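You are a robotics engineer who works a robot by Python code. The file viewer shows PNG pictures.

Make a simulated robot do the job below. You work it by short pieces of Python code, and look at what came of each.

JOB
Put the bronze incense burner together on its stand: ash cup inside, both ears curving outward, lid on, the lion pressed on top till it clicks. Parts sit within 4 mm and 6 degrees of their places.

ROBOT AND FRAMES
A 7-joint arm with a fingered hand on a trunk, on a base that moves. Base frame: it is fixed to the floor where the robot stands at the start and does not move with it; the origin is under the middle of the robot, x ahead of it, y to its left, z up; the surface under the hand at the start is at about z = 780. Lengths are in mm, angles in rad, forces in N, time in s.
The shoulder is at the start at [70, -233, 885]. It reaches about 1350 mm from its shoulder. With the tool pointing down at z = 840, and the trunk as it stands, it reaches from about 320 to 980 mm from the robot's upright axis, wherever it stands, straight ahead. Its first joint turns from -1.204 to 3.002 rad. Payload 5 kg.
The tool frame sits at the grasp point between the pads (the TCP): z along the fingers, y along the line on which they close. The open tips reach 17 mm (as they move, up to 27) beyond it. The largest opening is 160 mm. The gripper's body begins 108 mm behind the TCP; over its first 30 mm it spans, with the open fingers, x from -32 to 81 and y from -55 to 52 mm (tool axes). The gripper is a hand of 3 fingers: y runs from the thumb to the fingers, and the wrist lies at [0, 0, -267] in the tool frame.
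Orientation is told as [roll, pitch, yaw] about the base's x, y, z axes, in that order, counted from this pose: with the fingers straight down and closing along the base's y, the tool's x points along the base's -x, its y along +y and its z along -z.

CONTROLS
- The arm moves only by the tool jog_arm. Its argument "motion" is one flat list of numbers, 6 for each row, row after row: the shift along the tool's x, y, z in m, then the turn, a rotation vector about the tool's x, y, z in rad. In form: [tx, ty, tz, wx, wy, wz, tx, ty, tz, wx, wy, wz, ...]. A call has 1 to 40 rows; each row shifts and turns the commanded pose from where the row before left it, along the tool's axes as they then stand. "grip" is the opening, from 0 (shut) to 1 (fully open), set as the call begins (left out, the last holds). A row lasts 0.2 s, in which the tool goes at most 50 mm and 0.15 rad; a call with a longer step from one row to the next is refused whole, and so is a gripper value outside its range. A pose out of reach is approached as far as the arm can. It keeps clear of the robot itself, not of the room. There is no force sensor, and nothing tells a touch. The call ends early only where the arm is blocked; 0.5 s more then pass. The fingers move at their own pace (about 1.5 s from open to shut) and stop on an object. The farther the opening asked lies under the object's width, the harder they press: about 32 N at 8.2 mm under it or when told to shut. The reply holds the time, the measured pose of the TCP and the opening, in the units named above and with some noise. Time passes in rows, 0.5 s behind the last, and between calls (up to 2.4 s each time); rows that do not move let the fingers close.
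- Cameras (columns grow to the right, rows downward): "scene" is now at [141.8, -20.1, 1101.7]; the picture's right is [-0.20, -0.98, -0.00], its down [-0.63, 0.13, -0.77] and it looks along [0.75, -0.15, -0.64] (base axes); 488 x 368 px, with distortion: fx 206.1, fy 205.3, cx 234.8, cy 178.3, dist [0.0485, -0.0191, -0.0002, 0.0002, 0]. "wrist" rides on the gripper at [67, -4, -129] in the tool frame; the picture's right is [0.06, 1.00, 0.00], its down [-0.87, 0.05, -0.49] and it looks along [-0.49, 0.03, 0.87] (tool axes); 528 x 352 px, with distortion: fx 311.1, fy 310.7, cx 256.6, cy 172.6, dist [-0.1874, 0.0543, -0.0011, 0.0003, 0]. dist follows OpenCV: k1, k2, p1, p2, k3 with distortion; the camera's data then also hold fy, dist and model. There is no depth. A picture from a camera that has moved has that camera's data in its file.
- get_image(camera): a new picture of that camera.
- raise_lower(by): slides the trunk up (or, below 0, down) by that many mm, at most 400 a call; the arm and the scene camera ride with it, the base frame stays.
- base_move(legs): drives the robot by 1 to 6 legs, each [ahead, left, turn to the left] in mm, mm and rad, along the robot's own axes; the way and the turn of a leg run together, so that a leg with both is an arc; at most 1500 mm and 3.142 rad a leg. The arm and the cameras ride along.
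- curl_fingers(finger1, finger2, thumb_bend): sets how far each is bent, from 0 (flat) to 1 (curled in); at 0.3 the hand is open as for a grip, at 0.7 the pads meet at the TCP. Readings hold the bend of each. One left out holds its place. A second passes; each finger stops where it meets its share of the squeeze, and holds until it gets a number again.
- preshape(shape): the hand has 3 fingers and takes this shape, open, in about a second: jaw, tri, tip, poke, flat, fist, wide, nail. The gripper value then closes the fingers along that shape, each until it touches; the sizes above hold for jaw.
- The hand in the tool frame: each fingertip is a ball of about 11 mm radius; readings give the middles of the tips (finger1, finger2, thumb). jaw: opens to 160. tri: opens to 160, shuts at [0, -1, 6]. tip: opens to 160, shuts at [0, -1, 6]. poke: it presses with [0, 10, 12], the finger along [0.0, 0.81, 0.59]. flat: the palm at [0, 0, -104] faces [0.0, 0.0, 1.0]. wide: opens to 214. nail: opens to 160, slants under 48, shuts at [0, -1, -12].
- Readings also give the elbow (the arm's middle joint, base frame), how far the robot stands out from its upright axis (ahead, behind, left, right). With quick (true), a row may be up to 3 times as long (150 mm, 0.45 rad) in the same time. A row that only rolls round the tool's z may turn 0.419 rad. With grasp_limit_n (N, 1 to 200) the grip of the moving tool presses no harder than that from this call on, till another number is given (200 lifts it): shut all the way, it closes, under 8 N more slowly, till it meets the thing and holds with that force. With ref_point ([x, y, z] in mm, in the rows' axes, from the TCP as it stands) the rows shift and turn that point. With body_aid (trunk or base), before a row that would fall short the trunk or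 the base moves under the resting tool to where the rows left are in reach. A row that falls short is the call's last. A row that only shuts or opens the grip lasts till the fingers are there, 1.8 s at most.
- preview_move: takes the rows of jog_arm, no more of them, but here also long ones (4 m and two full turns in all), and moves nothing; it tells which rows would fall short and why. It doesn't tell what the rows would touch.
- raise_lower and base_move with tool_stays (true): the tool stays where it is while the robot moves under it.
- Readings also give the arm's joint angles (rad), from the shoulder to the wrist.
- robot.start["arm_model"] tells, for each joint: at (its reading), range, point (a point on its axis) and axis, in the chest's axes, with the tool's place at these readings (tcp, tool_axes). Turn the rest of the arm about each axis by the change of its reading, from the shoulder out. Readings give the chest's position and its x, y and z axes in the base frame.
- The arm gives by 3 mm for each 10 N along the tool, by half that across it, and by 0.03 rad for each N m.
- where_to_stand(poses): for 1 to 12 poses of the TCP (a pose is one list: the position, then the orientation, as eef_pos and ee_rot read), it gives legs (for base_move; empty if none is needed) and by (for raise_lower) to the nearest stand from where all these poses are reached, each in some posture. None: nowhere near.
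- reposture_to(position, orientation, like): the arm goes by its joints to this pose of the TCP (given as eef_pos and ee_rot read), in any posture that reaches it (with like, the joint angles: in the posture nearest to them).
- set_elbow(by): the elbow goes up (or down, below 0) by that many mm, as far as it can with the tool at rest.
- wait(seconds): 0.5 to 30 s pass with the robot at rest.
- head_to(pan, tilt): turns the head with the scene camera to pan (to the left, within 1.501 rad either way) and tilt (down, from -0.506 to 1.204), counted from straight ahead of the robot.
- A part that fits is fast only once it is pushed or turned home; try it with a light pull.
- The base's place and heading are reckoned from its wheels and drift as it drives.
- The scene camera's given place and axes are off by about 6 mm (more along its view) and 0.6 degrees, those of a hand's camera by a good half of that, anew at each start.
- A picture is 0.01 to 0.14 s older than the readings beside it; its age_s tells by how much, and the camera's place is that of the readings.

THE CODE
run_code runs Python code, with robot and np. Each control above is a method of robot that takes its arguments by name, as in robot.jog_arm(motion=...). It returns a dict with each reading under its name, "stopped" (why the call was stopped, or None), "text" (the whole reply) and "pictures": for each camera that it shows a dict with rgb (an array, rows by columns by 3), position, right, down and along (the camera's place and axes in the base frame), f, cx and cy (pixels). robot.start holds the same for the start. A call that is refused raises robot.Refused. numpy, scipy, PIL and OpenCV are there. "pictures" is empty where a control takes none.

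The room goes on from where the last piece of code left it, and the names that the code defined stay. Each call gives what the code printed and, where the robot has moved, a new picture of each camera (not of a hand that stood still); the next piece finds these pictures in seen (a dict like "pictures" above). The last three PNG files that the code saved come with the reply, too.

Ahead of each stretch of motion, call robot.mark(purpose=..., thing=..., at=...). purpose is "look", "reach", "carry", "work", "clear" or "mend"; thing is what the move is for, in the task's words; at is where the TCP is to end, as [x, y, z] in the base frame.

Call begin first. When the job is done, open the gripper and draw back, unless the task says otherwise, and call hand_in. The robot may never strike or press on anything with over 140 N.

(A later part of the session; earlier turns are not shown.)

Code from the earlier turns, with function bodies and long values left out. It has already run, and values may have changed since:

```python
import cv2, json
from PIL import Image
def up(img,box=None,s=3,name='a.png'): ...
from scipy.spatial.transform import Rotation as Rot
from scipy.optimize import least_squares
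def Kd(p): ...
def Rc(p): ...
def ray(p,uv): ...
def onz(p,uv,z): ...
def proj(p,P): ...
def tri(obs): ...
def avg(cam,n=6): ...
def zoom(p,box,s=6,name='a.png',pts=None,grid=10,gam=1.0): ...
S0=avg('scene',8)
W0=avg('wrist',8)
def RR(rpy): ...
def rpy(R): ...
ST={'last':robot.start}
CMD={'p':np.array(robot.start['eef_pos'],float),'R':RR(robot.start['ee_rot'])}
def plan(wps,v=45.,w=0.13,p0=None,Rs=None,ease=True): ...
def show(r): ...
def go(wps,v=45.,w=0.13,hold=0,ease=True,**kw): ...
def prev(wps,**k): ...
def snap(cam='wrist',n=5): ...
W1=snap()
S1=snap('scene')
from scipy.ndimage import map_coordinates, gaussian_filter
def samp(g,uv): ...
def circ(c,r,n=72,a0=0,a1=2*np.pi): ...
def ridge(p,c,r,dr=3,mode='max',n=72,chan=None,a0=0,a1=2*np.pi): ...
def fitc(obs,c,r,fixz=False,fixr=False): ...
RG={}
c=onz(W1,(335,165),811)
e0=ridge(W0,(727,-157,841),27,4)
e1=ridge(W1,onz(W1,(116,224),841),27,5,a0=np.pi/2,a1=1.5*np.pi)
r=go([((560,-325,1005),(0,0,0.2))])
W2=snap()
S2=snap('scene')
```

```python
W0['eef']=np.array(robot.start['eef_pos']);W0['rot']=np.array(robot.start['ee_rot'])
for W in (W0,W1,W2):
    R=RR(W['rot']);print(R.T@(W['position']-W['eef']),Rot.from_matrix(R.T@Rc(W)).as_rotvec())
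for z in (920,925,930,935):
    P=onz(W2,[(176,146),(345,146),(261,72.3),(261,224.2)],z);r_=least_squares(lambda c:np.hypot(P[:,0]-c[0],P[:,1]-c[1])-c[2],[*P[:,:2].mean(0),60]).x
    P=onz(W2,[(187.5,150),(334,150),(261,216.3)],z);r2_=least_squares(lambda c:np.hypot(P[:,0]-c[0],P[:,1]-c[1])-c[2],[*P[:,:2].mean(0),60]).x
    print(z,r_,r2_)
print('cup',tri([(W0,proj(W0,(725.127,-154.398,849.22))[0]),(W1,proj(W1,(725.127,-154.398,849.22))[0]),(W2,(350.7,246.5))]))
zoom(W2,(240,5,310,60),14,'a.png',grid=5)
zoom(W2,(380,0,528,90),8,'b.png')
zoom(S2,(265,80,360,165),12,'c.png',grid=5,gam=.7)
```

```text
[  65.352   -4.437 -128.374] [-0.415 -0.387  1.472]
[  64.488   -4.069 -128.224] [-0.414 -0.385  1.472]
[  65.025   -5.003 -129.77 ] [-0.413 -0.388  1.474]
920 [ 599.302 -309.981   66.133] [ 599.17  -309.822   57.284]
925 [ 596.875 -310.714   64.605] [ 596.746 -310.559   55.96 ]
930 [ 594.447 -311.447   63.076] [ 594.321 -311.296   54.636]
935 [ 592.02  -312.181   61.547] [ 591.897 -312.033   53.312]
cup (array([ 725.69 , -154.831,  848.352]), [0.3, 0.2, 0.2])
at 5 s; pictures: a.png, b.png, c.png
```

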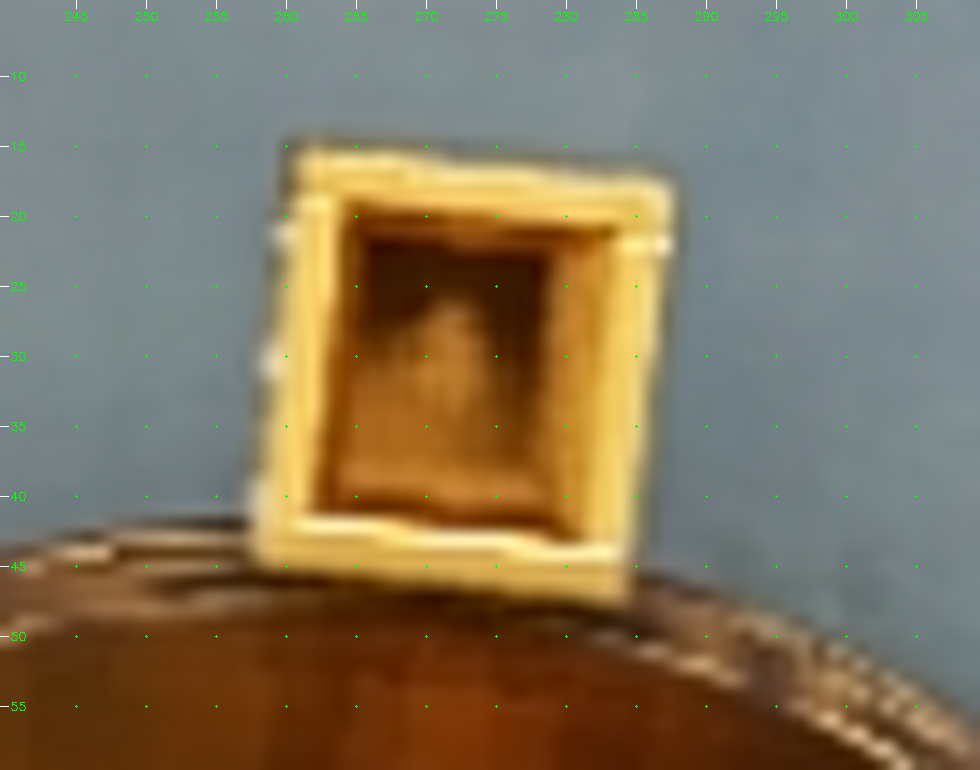

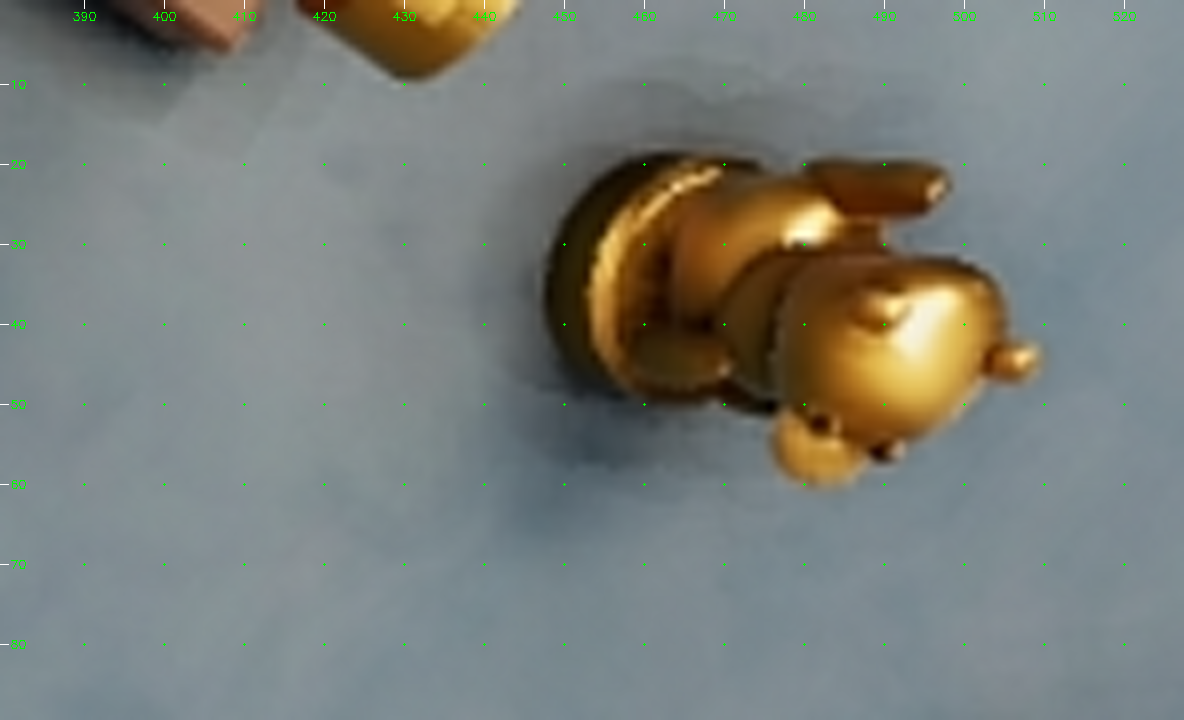

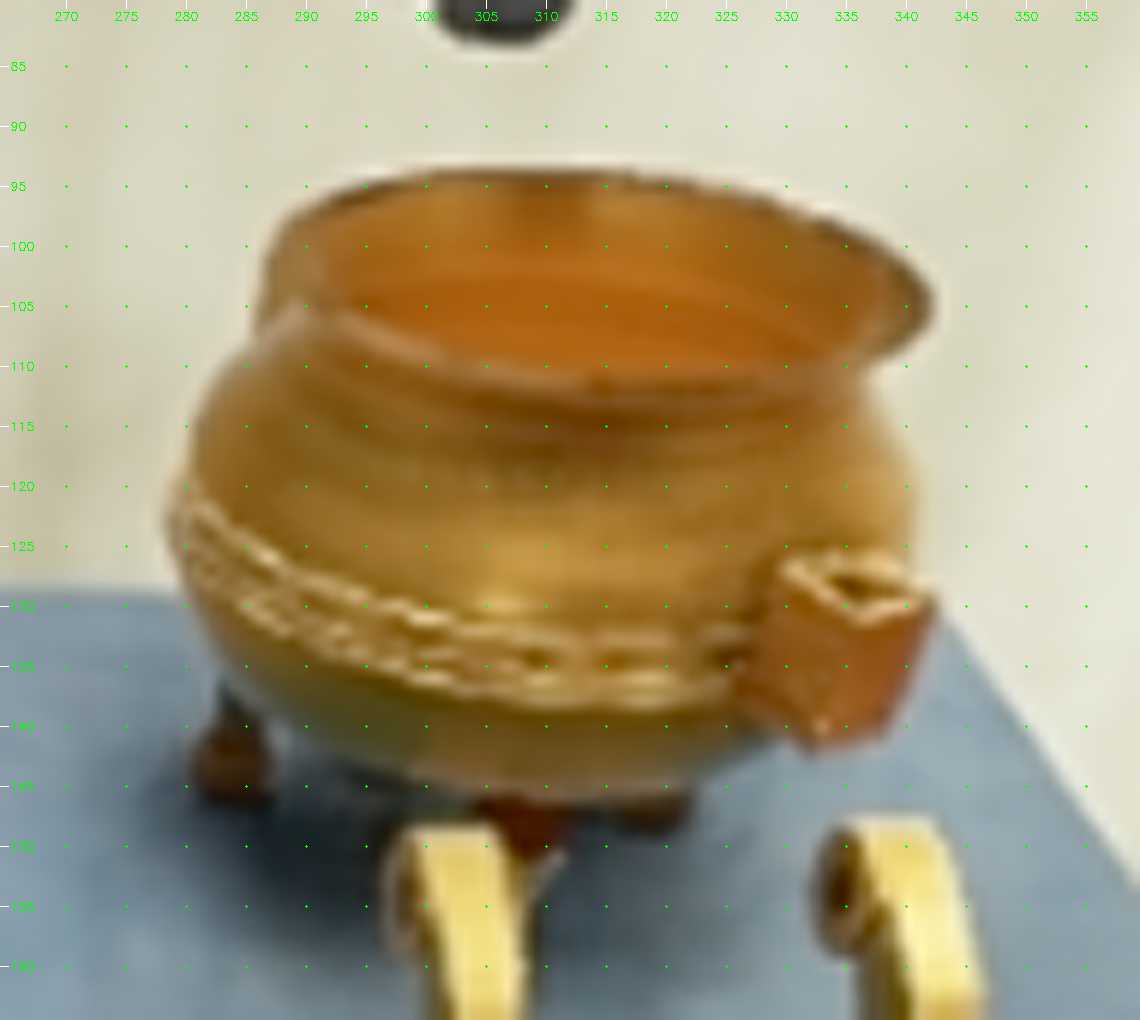

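```python
zoom(W1,(0,20,70,150),9,'a.png',gam=.7)
zoom(S0,(88,205,128,240),14,'b.png',grid=5)
zoom(W1,(435,20,480,60),14,'c.png',grid=5)
```

```text
at 5 s; pictures: a.png, b.png, c.png
```

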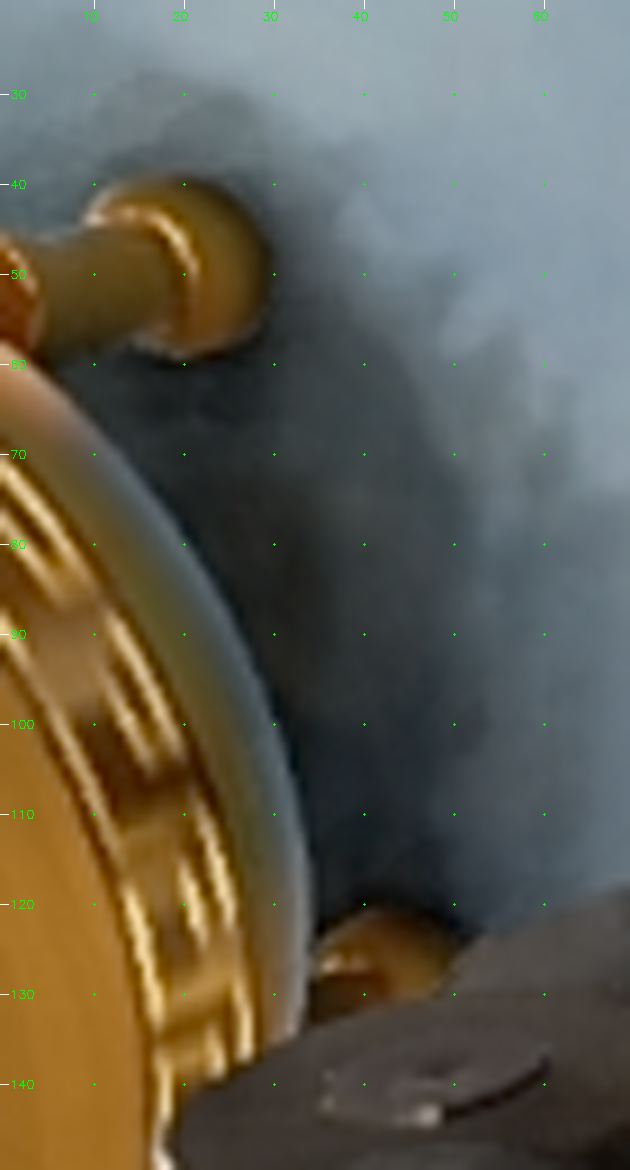

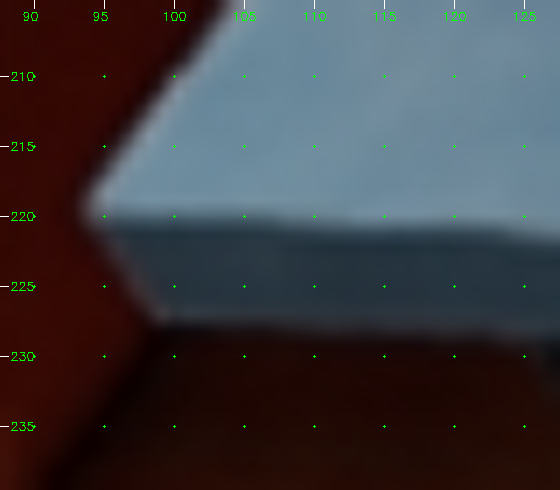

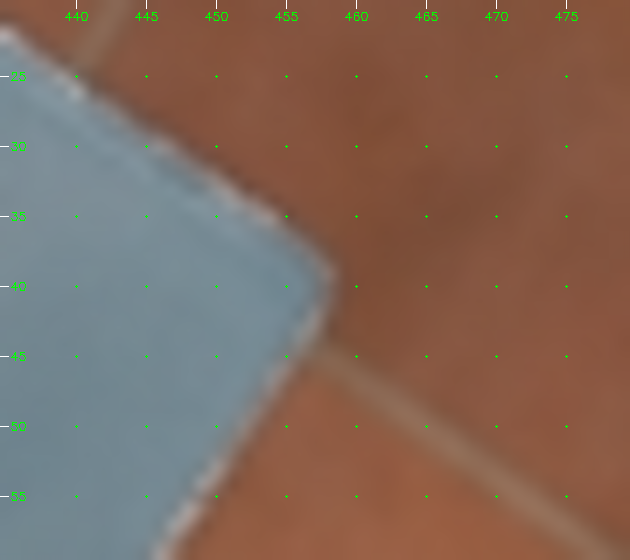

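```python
V=dict(W0=W0,W1=W1,W2=W2,S0=S0,S2=S2)
CAL=np.zeros(12)
def cor(p,cal=None,extra=None):
    cal=CAL if cal is None else cal
    d=cal[:6] if p['f']>300 else cal[6:12]
    if extra is not None: d=d+extra
    R=Rc(p);q=dict(p);q['position']=np.array(p['position'])+R@d[:3];R2=R@Rot.from_rotvec(d[3:]/1000).as_matrix()
    q['right'],q['down'],q['along']=R2.T; return q
OB={
 'cFL':[('W0',(327,172.3)),('W1',(289,280.3)),('S0',(163.5,125.5))],
 'cNL':[('W1',(459,38.5)),('S0',(93.5,220))],
 'peg':[('W0',(250.6,106.5)),('W1',(214.5,249)),('S0',(199.3,117.8))],
 'knob':[('W0',(250.5,104)),('W1',(215.5,244.3)),('S0',(199.7,120.5))],
 'cup':[('W0',proj(W0,(725.127,-154.398,849.22))[0]),('W1',proj(W1,(725.127,-154.398,849.22))[0]),('W2',(350.7,246.5)),('S0',(240.3,116.5))],
 'r1':[('W0',proj(W0,(618.332,90.841,820.985))[0]),('W1',proj(W1,(618.332,90.841,820.985))[0]),('S0',(156.7,152.7))],
 'r2':[('W1',proj(W1,(595.051,-5.296,811))[0]),('S0',(195.3,154.2))],
 'r3':[('W1',proj(W1,(522.671,69.059,811))[0]),('S0',(164.8,174.8))],
 'f1':[('W0',(70,15.5)),('W1',(43,130)),('S0',(284.7,143.5))],
 'sN':[('W2',(272.6,31)),('S2',(335.7,128.4))],
 'rim':[('W2',proj(W2,(596.875,-310.714,925))[0]),('S0',proj(S0,(592.844,-305.668,920))[0])],
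 'lionhead':[('W2',(491,42)),('S0',(248.5,177))],
}
def BA(OB,V,sig=0.5):
    names=list(OB);vn=list(V)
    X0=np.array([tri([(V[v],uv) for v,uv in OB[n]])[0] for n in names])
    pw=np.array([2.5,2.5,3.5,4,4,4.]);ps=np.array([4,4,7,7,7,7.]);pe=np.array([.5,.5,.5,1,1,1.])
    def f(x):
        cal=x[:12];E=x[12:12+6*len(vn)].reshape(-1,6);X=x[12+6*len(vn):].reshape(-1,3)
        C={v:cor(V[v],cal,E[i]) for i,v in enumerate(vn)}
        r=[cal[:6]/pw,cal[6:]/ps,(E/pe).ravel()]
        for n,P in zip(names,X):
            for v,uv in OB[n]: r.append((proj(C[v],P)[0]-uv)/sig)
        r.append([(X[names.index('cFL'),2]-X[names.index('cNL'),2])/1.,(X[names.index('r1'),2]-X[names.index('r2'),2])/.5,(X[names.index('r1'),2]-X[names.index('r3'),2])/.5])
        return np.concatenate(r)
    s=least_squares(f,np.r_[np.zeros(12+6*len(vn)),X0.ravel()],loss='soft_l1',f_scale=1.5)
    cov=np.linalg.inv(s.jac.T@s.jac)
    print('cal',s.x[:12],'\nsd ',np.sqrt(np.diag(cov))[:12],'cost',s.cost)
    X=s.x[12+6*len(vn):].reshape(-1,3);E=s.x[12:12+6*len(vn)].reshape(-1,6)
    for n,P in zip(names,X): print(n,P,[round(float(np.linalg.norm(proj(cor(V[v],s.x[:12],E[vn.index(v)]),P)[0]-uv)),1) for v,uv in OB[n]])
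    return s.x[:12],dict(zip(names,X))
CAL,PT=BA(OB,V)
```

```text
cal [-0.411 -0.511  2.46   0.429 -0.047 -0.711 -1.739 -2.366 -9.226 -0.983  0.337  6.927] 
sd  [2.207 2.191 3.654 3.16  3.418 2.393 2.89  3.038 4.189 4.492 4.456 4.249] cost 4.4143113994921634
cFL [858.392  93.273 777.972] [0.1, 0.1, 0.5]
cNL [455.291 206.942 777.74 ] [0.1, 0.2]
peg [738.178 -31.814 849.504] [0.1, 0.1, 0.2]
knob [737.696 -31.821 841.426] [0.2, 0.2, 0.3]
cup [ 726.343 -155.148  846.022] [0.0, 0.2, 0.0, 0.2]
r1 [619.133  90.653 817.215] [0.1, 0.0, 0.3]
r2 [591.94   -6.345 817.194] [0.0, 0.1]
r3 [521.548  65.805 817.218] [0.1, 0.2]
f1 [ 643.18  -273.388  785.105] [0.2, 0.2, 0.3]
sN [ 509.358 -325.626  892.53 ] [0.1, 0.2]
rim [ 597.963 -310.759  921.948] [0.1, 0.2]
lionhead [ 453.697 -110.365  834.855] [0.1, 0.2]
at 5 s; pictures: none, as the robot has not moved
```

```python
def prof(p,uvs,c):
    out=[]
    for uv in uvs:
        r=ray(p,uv)[0];o=np.array(p['position']);t=((np.array(c[:2])-o[:2])@r[:2])/(r[:2]@r[:2]);P=o+r*t
        out.append((np.linalg.norm(P[:2]-c[:2]),P[2]))
    return np.array(out)
print(prof(cor(S2),[(342.3,104.5),(340,108.5),(336.6,111),(338.5,115),(340.7,120),(341,125),(286.3,103),(285.5,107),(282,112),(278.3,122),(281,132)],PT['rim']))
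def rect(p,o,ex,ey,xr,yr,s=4,name='a.png',grid=10,gam=1.,marks=None):
    """picture on the plane o + a*ex + b*ey (a to the right, b downward)"""
    a=np.arange(xr[0],xr[1],1/s);b=np.arange(yr[0],yr[1],1/s);A,B=np.meshgrid(a,b)
    P=np.array(o,float)+A[...,None]*np.array(ex,float)+B[...,None]*np.array(ey,float)
    K,d=Kd(p);c=(P.reshape(-1,3)-p['position'])@Rc(p);x=c[:,0]/c[:,2];y=c[:,1]/c[:,2];r2=x*x+y*y;k=1+d[0]*r2+d[1]*r2*r2
    u=(x*k+2*d[2]*x*y+d[3]*(r2+2*x*x))*K[0,0]+K[0,2];v=(y*k+d[2]*(r2+2*y*y)+2*d[3]*x*y)*K[1,1]+K[1,2]
    im=cv2.remap(p['rgb'].astype(np.float32),u.reshape(A.shape).astype(np.float32),v.reshape(A.shape).astype(np.float32),cv2.INTER_CUBIC).clip(0,255)
    im=np.ascontiguousarray((255*(im/255)**gam).astype(np.uint8))
    if grid:
        for ga in range(int(np.ceil(xr[0]/grid))*grid,int(xr[1]),grid):
            X=int(round((ga-xr[0])*s));cv2.putText(im,str(ga),(X-10,12),0,.38,(0,255,0),1)
            for gb in range(int(np.ceil(yr[0]/grid))*grid,int(yr[1]),grid):
                Y=int(round((gb-yr[0])*s));cv2.circle(im,(X,Y),2 if (ga==0 or gb==0) else 1,(0,255,255) if (ga==0 or gb==0) else (0,255,0),-1)
        for gb in range(int(np.ceil(yr[0]/grid))*grid,int(yr[1]),grid):
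            cv2.putText(im,str(gb),(0,int(round((gb-yr[0])*s))+4),0,.38,(0,255,0),1)
    if marks is not None:
        for ma,mb in marks: cv2.circle(im,(int(round((ma-xr[0])*s*4)),int(round((mb-yr[0])*s*4))),6,(255,0,255),-1,cv2.LINE_AA,2)
    if name: Image.fromarray(im).save(name)
    return im
R=RR(S1['rot']);rect(cor(S1),S1['eef'],-R[:,1],R[:,2],(-120,120),(-130,40),5,'a.png',gam=.6)
d=PT['rim'][:2]-S2['position'][:2];d/=np.linalg.norm(d)
_=rect(cor(S2),PT['rim'],(d[1],-d[0],0),(0,0,-1),(-110,110),(-40,180),5,'b.png',gam=.7)
```

```text
[[ 63.645 925.353]
 [ 61.696 915.561]
 [ 56.314 908.453]
 [ 63.143 900.023]
 [ 71.412 889.363]
 [ 75.786 877.569]
 [ 64.246 914.929]
 [ 64.664 904.704]
 [ 71.547 891.348]
 [ 77.403 863.47 ]
 [ 66.255 834.107]]
at 5 s; pictures: a.png, b.png
```

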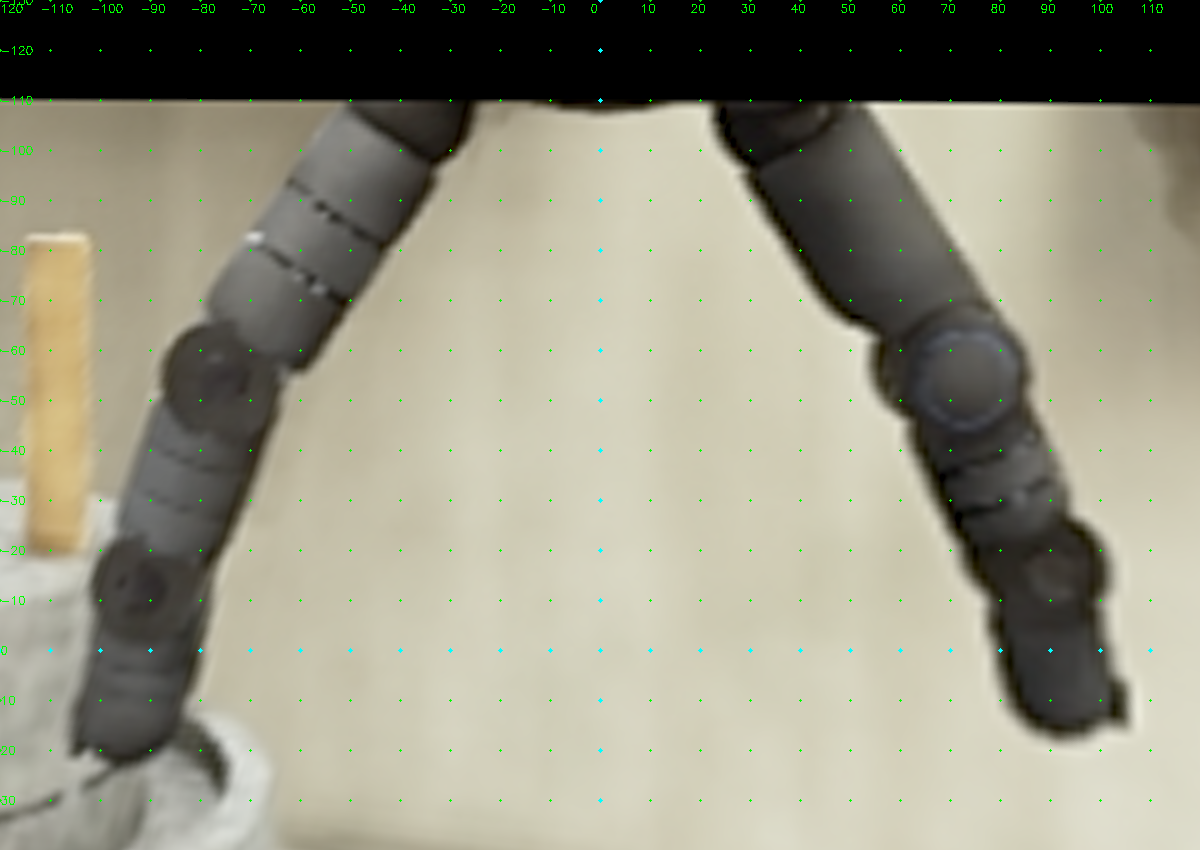

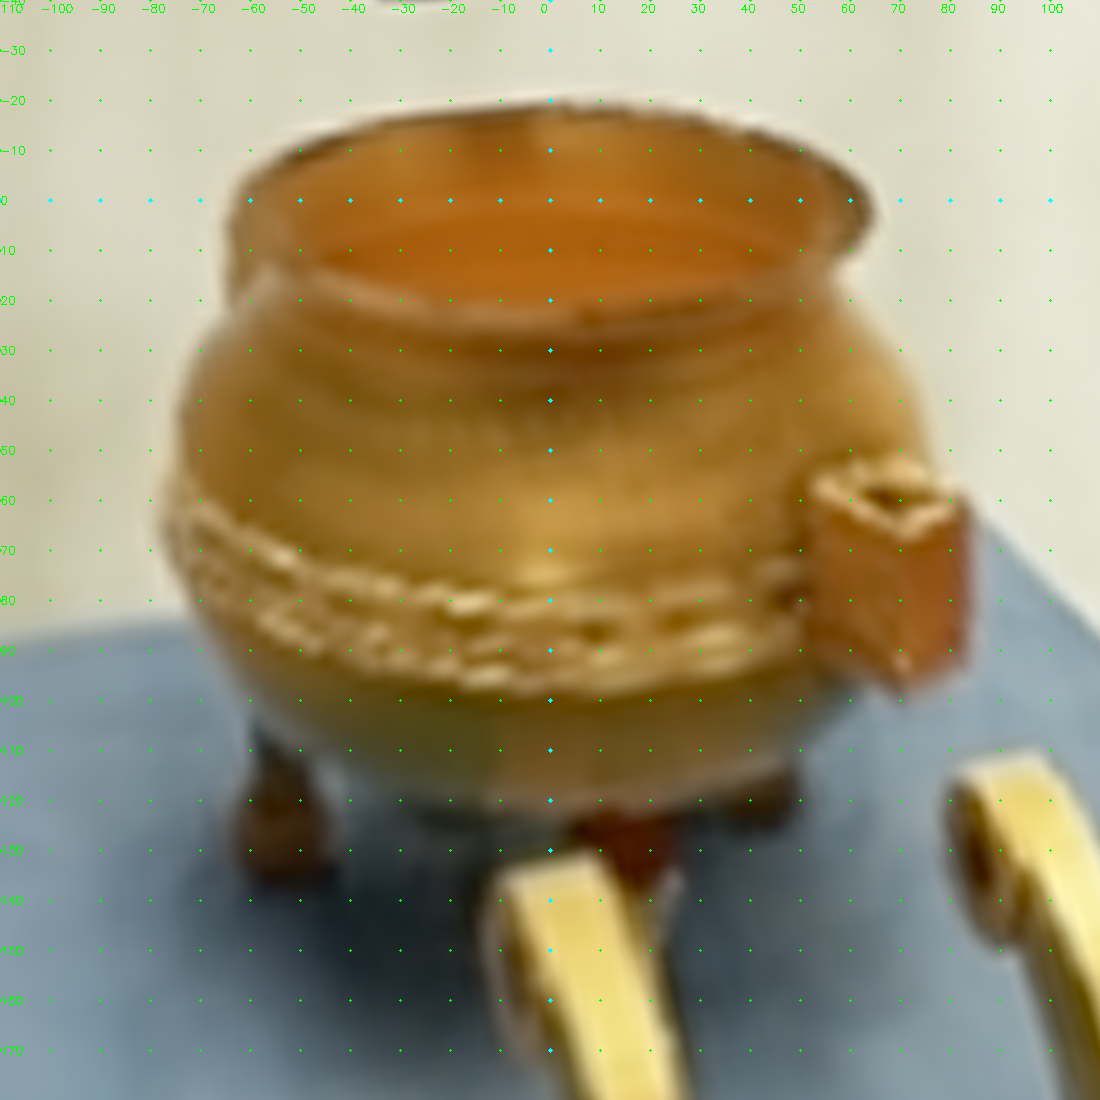

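```python
print(r['pictures'].keys())
for k in r['pictures']: print(k,r['pictures'][k]['position'],r['pictures'][k]['along'])
print(seen['wrist']['position'],seen['wrist']['along'])
for i in range(3):
    q=robot.get_image(camera='wrist')['pictures']['wrist'];print(q['position'],q['along'],q['right'])
c=cor(W2)
e=ridge(c,PT['rim'],65.5,3,'down',chan=(.5,.5,-.6));print('rim outer',fitc([(c,e)],PT['rim'],65.5,fixz=True))
e2=ridge(c,PT['rim'],56.7,3,'up',chan=(0,1,0));print('rim inner',fitc([(c,e2)],PT['rim'],56.7,fixz=True))
print(onz(c,[(260.5,14.5),(288,17.6),(284.3,47.7),(257.3,44.5)],892.5))
print(onz(c,[(264,19),(283.5,21),(281,43),(261.7,41)],892.5))
print(onz(c,[(241,233.3),(260.5,234.7)],892.5))
u=np.array([np.cos(.166),np.sin(.166),0]);v=np.array([-u[1],u[0],0])
_=rect(c,(*PT['rim'][:2],892.5),v,u,(-40,40),(-115,-60),10,'a.png',grid=5)
_=rect(c,(*PT['rim'][:2],892.5),v,u,(-40,40),(60,115),10,'b.png',grid=5)
for z in (810,820,830,840): print(z,onz(c,[(225.5,118),(293.5,118),(260,87),(260,149)],z).mean(0), np.linalg.norm(np.diff(onz(c,[(225.5,118),(293.5,118)],z),axis=0)), onz(c,[(260,143.5),(260,92)],z).mean(0))
```

```text
dict_keys([])
[ 494.3 -341.7 1136.3] [ 0.477  0.129 -0.87 ]
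[ 494.3 -341.7 1136.3] [ 0.477  0.129 -0.87 ] [-0.26   0.966  0.001]
[ 494.3 -341.7 1136.3] [ 0.477  0.129 -0.87 ] [-0.26   0.966  0.001]
[ 494.3 -341.7 1136.3] [ 0.477  0.129 -0.87 ] [-0.26   0.966  0.001]
rim outer (array([ 598.036, -310.849,  921.948,   64.688]), np.float64(0.07885837607175716))
rim inner (array([ 598.033, -310.842,  922.052,   56.281]), np.float64(0.10841939007030987))
[[ 500.366 -337.423  892.5  ]
 [ 497.104 -317.713  892.5  ]
 [ 518.58  -314.02   892.5  ]
 [ 521.675 -334.035  892.5  ]]
[[ 502.745 -334.149  892.5  ]
 [ 500.298 -320.157  892.5  ]
 [ 515.943 -317.384  892.5  ]
 [ 518.357 -331.565  892.5  ]]
[[ 699.857 -302.863  892.5  ]
 [ 696.491 -283.304  892.5  ]]
810 [ 605.982 -308.174  810.   ] 74.54923735669858 [ 605.978 -307.9    810.   ]
820 [ 602.56  -309.215  820.   ] 72.2476841245887 [ 602.556 -308.95   820.   ]
830 [ 599.138 -310.256  830.   ] 69.9461308924787 [ 599.135 -309.999  830.   ]
840 [ 595.717 -311.297  840.   ] 67.64457766036872 [ 595.713 -311.049  840.   ]
at 5 s; pictures: a.png, b.png
```

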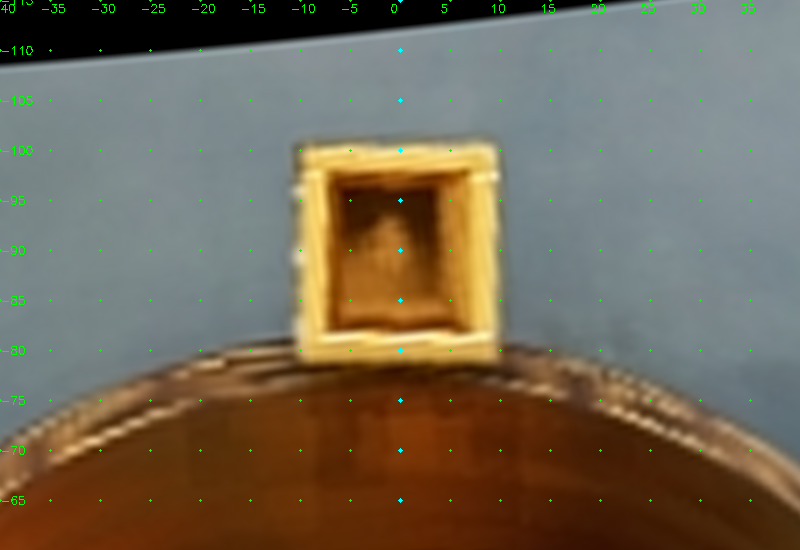

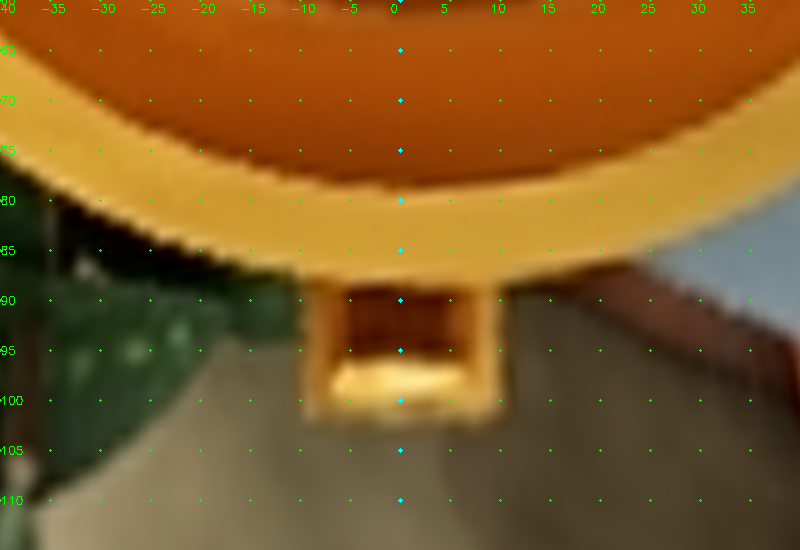

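```python
BC=np.array([598.04,-310.85,922.])
def fitaxis(p,uv,c):
    def f(x): return np.hypot(*(np.atleast_2d(onz(p,uv,x[0]))[:,:2]-c[:2]).T)-x[1]
    s=least_squares(f,[c[2],50]);return s.x,s.fun.std()
print('neck',fitaxis(c,[(195.3,143),(327,143),(261,201.3),(210,178),(312,178)],BC))
print('seat top',fitaxis(c,[(226,118),(293,118),(260,87.5),(260,148.5)],BC))
print('seat floor',fitaxis(c,[(232,118),(287,118),(260,143.3)],BC))
_=rect(c,(*BC[:2],905),v,u,(-70,70),(-70,70),8,'a.png',grid=10)
_=rect(c,(*BC[:2],833),v,u,(-50,50),(-50,50),10,'b.png',grid=10)
c0=cor(W0);_=rect(c0,PT['cup'],(0,1,0),(1,0,0),(-50,50),(-50,50),10,'c.png',grid=10)
```

```text
neck (array([901.531,  54.052]), np.float64(0.7809024147512345))
seat top (array([1133.908,  107.47 ]), np.float64(0.0))
seat floor (array([1133.908,  107.47 ]), np.float64(1.7293711039591773e-09))
at 5 s; pictures: a.png, b.png, c.png
```

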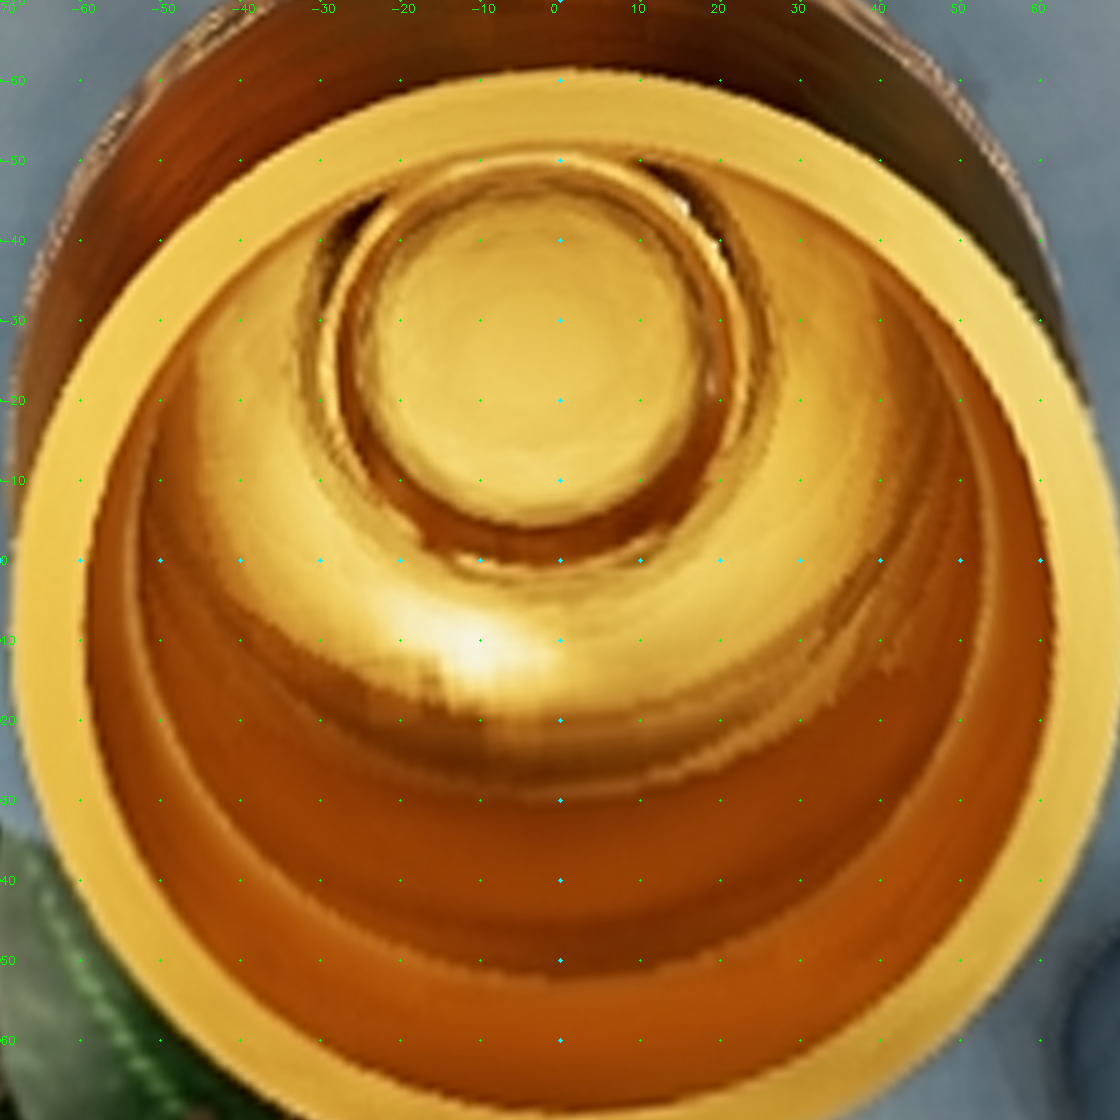

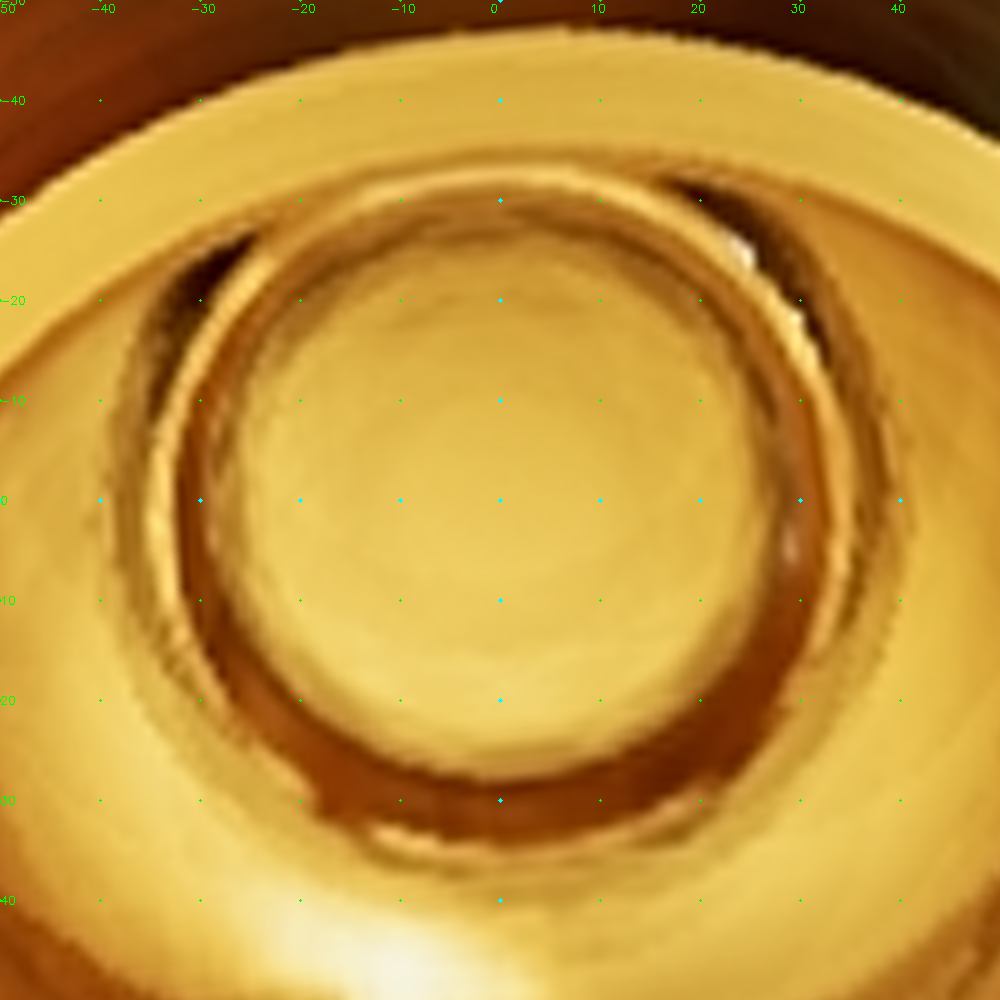

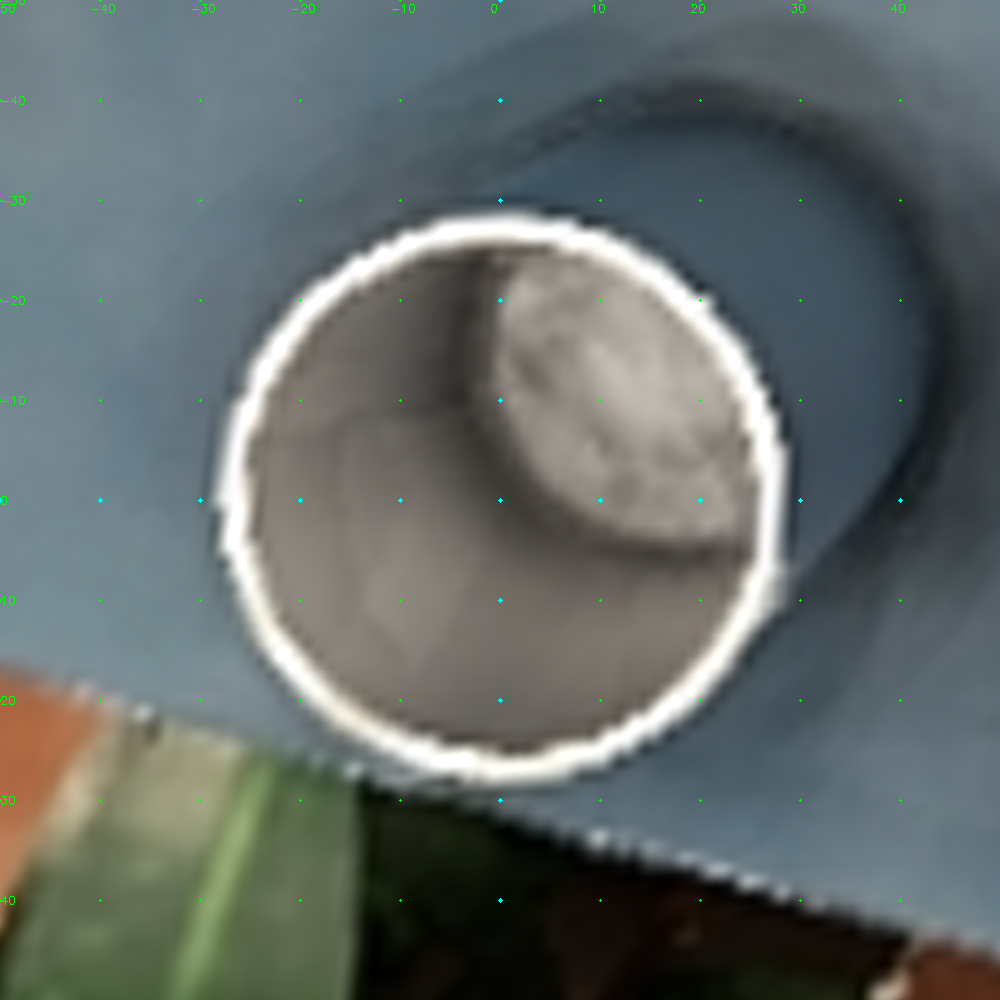

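```python
def sync():
    r=ST['last'];CMD['p']=np.array(r['eef_pos'],float);CMD['R']=RR(r['ee_rot'])
sync()
robot.mark(purpose='reach',thing='incense burner body',at=[598,-311,921])
r=go([((592,-311.8,960),(0,0,0.168)),((598,-310.85,921),None)],v=32,grip=0.95)
W3=snap();S3=snap('scene')
c=cor(W3)
e=ridge(c,BC,56.3,5,'up',chan=(0,1,0));print('rim inner',fitc([(c,e)],BC,56.3,fixz=True),fitc([(c,e)],BC,56.3,fixr=True))
zoom(S3,(260,40,370,165),8,'a.png',gam=.7)
```

```text
t 6.0 stop None pos [600.2, -312.1, 919.2] rot [-0.005, 0.002, 0.166] w 151.4 bend [0.32, 0.32, 0.32] 
 tips [[15.2, 86.0, 7.1], [-14.5, 86.5, 7.1], [-0.1, -87.8, 5.0]] 
 q [2.808, 0.696, -2.403, 2.025, -1.332, 0.805, 0.866] elbow [243.6, -575.9, 1298.4] trunk [-275.0, 665.0] base [-4.7, -1.0, 0.002]
 err [ 2.2  -1.25 -1.8 ] [-0.005  0.001 -0.002]
rim inner (array([ 597.017, -310.204,  922.07 ,   56.384]), np.float64(0.04860966449951576)) (array([ 596.926, -310.229,  922.185,   56.3  ]), np.float64(0.04852066126399279))
at 6 s; pictures: scene, wrist, a.png
```

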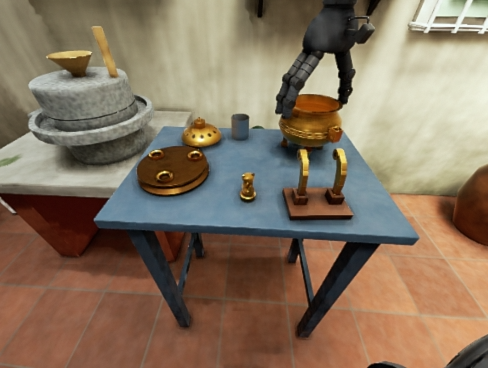

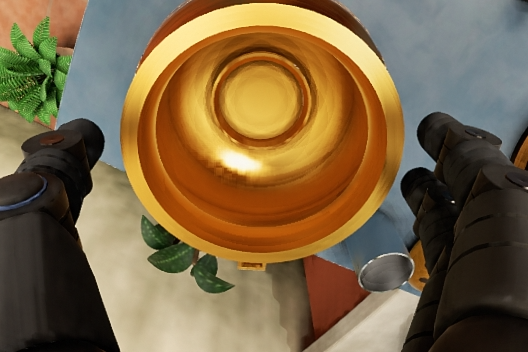

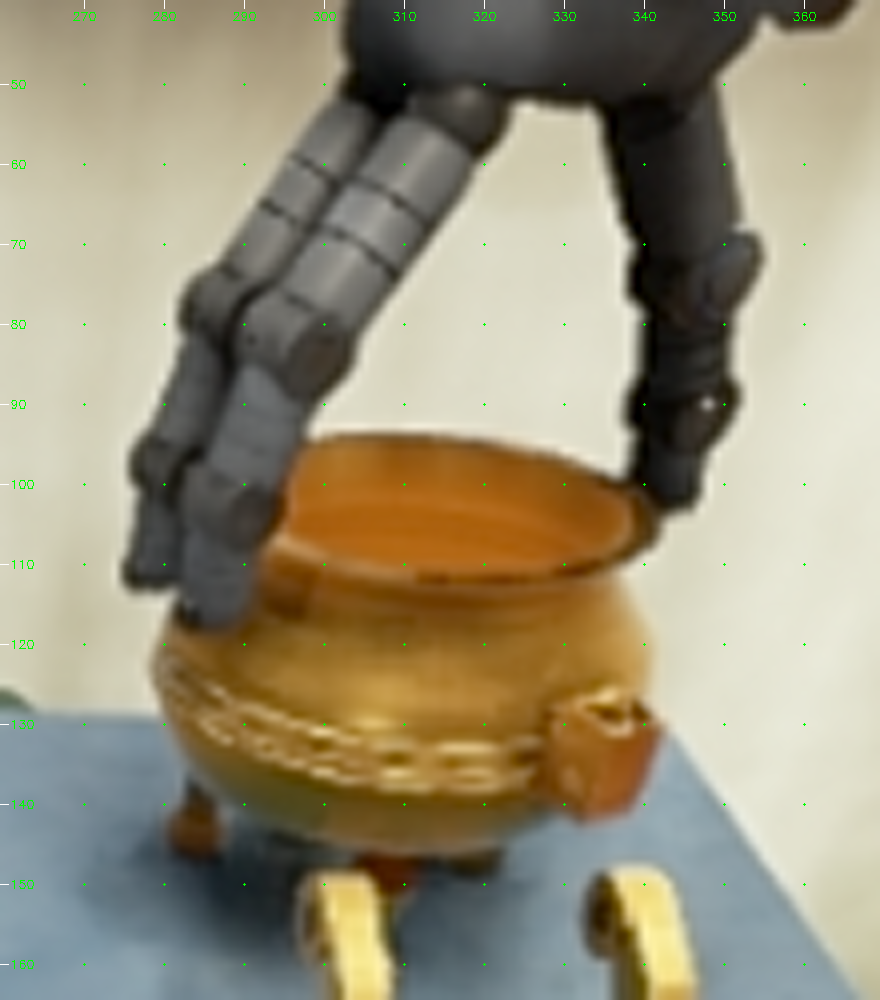

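```python
def ballout(p,C,rad=11,n=48):
    d=C-p['position'];L=np.linalg.norm(d);d/=L;a=np.cross(d,(0.3,0.2,1));a/=np.linalg.norm(a);b=np.cross(d,a)
    t=np.linspace(0,2*np.pi,n,endpoint=False);k=rad/L
    return proj(p,C-d*rad*k+rad*np.sqrt(1-k*k)*(np.outer(np.cos(t),a)+np.outer(np.sin(t),b)))
def tipsW(p,tips): return p['eef']+np.array(tips)@RR(p['rot']).T
W3['tips']=r['fingertips']
pts=np.vstack([ballout(c,C) for C in tipsW(W3,W3['tips'])])
zoom(W3,(20,100,130,190),9,'a.png',pts=pts,gam=.5)
zoom(W3,(385,95,495,225),8,'b.png',pts=pts,gam=.5)
R=RR(W3['rot']);print(R.T@(W3['position']-W3['eef']),Rot.from_matrix(R.T@Rc(W3)).as_rotvec())
cs=cor(S3);pts=np.vstack([ballout(cs,C,n=24) for C in tipsW(W3,W3['tips'])])
zoom(S3,(265,80,360,130),12,'c.png',pts=pts,gam=.6)
```

```text
[  66.513   -3.942 -128.849] [-0.415 -0.386  1.471]
at 6 s; pictures: a.png, b.png, c.png
```

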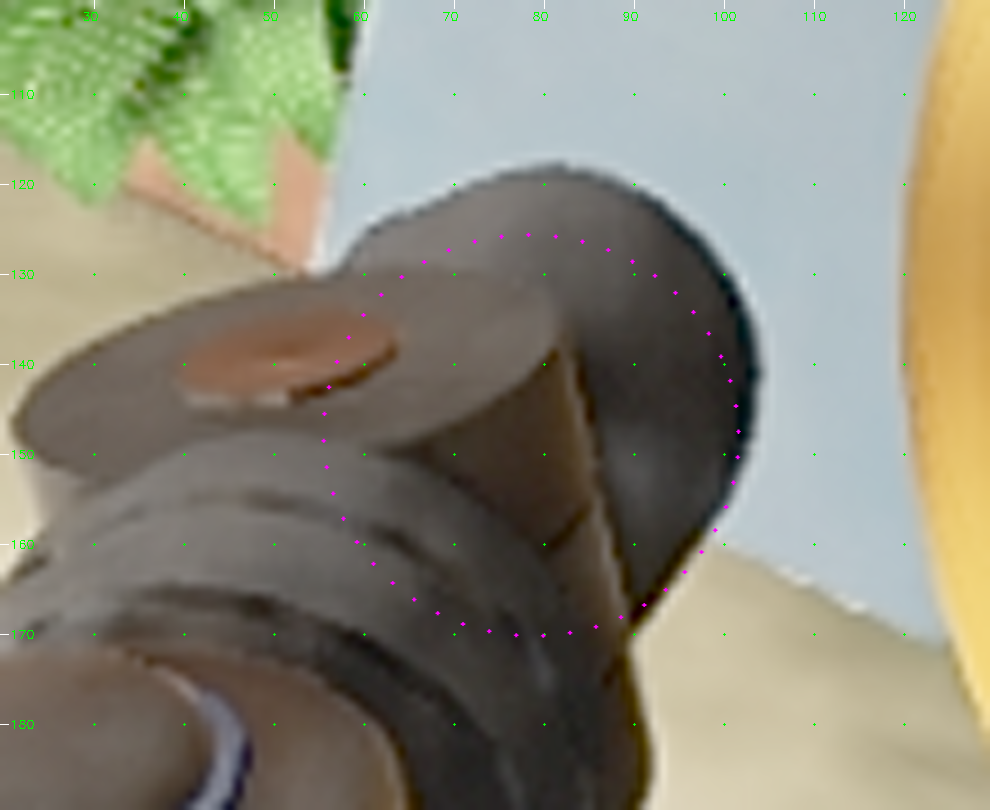

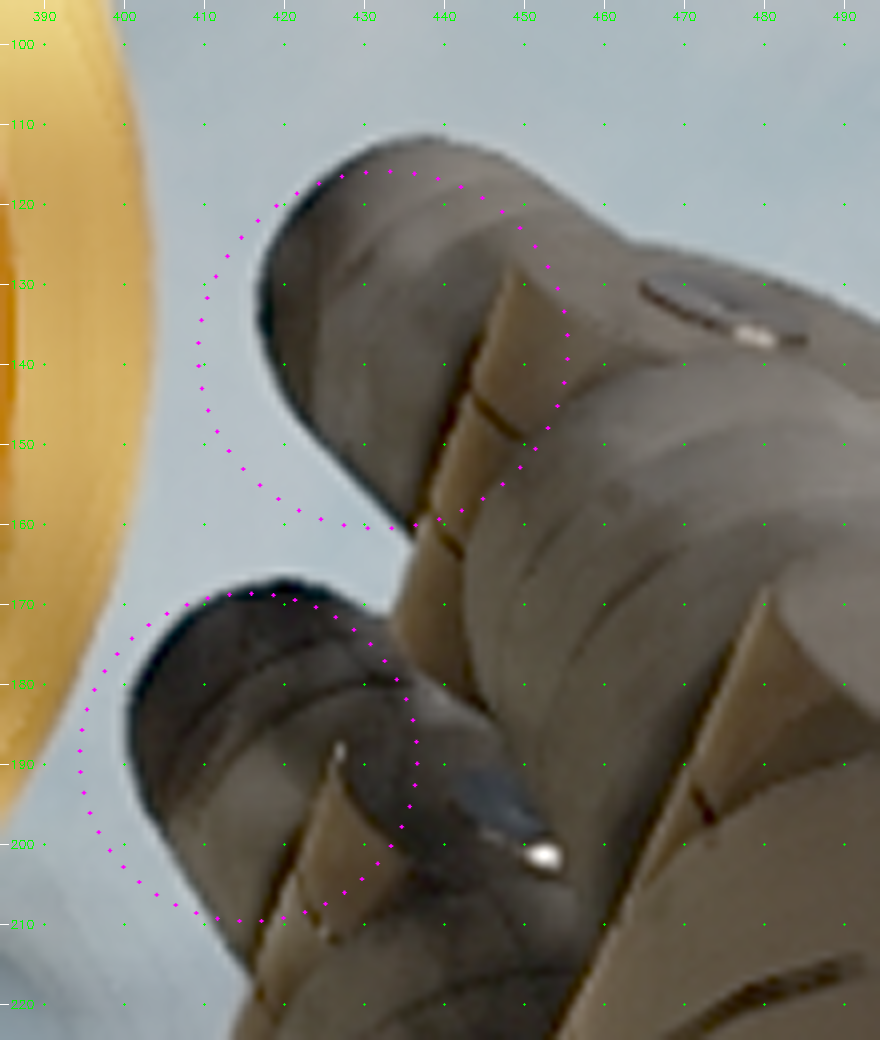

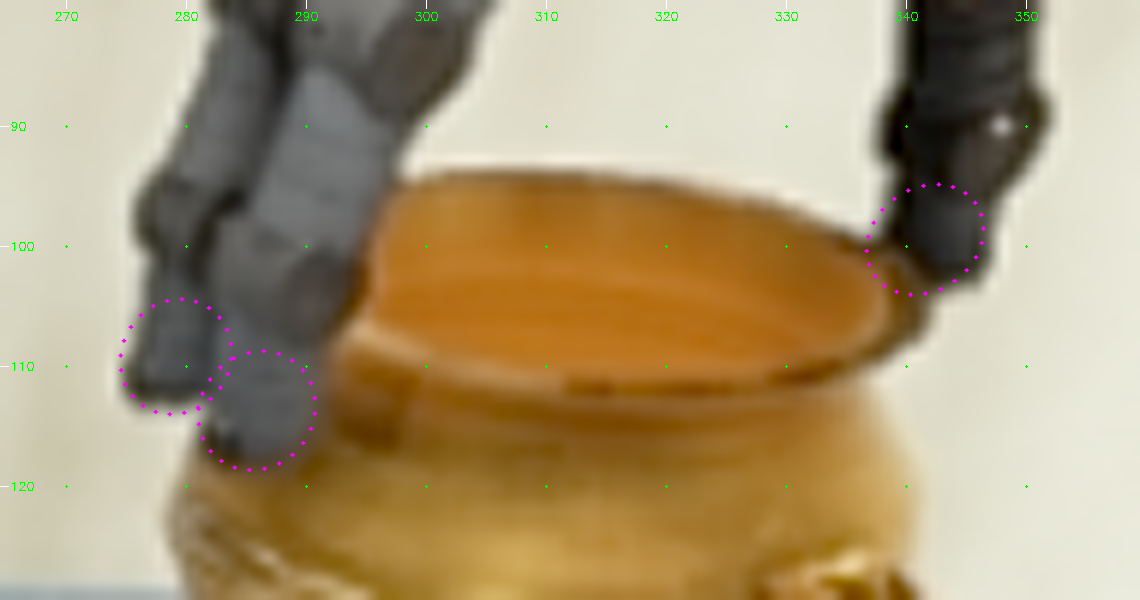

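```python
CMD['p']=np.array([600.6,-312.2,919.3]);CMD['R']=RR((-0.002,0.001,0.166))
def grip(g,n=1,**kw):
    r=robot.jog_arm(motion=[0.]*(6*n),grip=g,**kw);ST['last']=r;show(r);return r
robot.mark(purpose='reach',thing='incense burner body',at=[600,-312,919])
r=grip(0.0)
def snap(cam='wrist',n=5):
    p=avg(cam,n); p['eef']=np.array(ST['last']['eef_pos']); p['rot']=np.array(ST['last']['ee_rot']); p['cmd']=(CMD['p'].copy(),CMD['R'].copy()); p['tips']=ST['last']['fingertips']; return p
W4=snap();S4=snap('scene')
c=cor(W4)
e=ridge(c,BC,56.3,5,'up',chan=(0,1,0));print('rim inner',fitc([(c,e)],BC,56.3,fixr=True))
zoom(S4,(260,40,370,165),8,'a.png',gam=.7)
pts=np.vstack([ballout(c,C) for C in tipsW(W4,W4['tips'])])
zoom(W4,(40,0,480,280),3,'b.png',pts=pts,gam=.6,grid=20)
```

```text
t 8.9 stop None pos [600.4, -312.4, 918.8] rot [-0.006, 0.0, 0.166] w 113.6 bend [0.41, 0.41, 0.42] 
 tips [[14.7, 68.0, 6.3], [-15.9, 68.1, 6.2], [-0.8, -69.9, 6.0]] 
 q [2.808, 0.696, -2.403, 2.026, -1.332, 0.803, 0.866] elbow [243.6, -575.9, 1298.4] trunk [-275.0, 665.0] base [-4.7, -1.0, 0.002]
rim inner (array([ 596.998, -310.279,  922.218,   56.3  ]), np.float64(0.04080047893744876))
at 9 s; pictures: scene, wrist, a.png, b.png
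```

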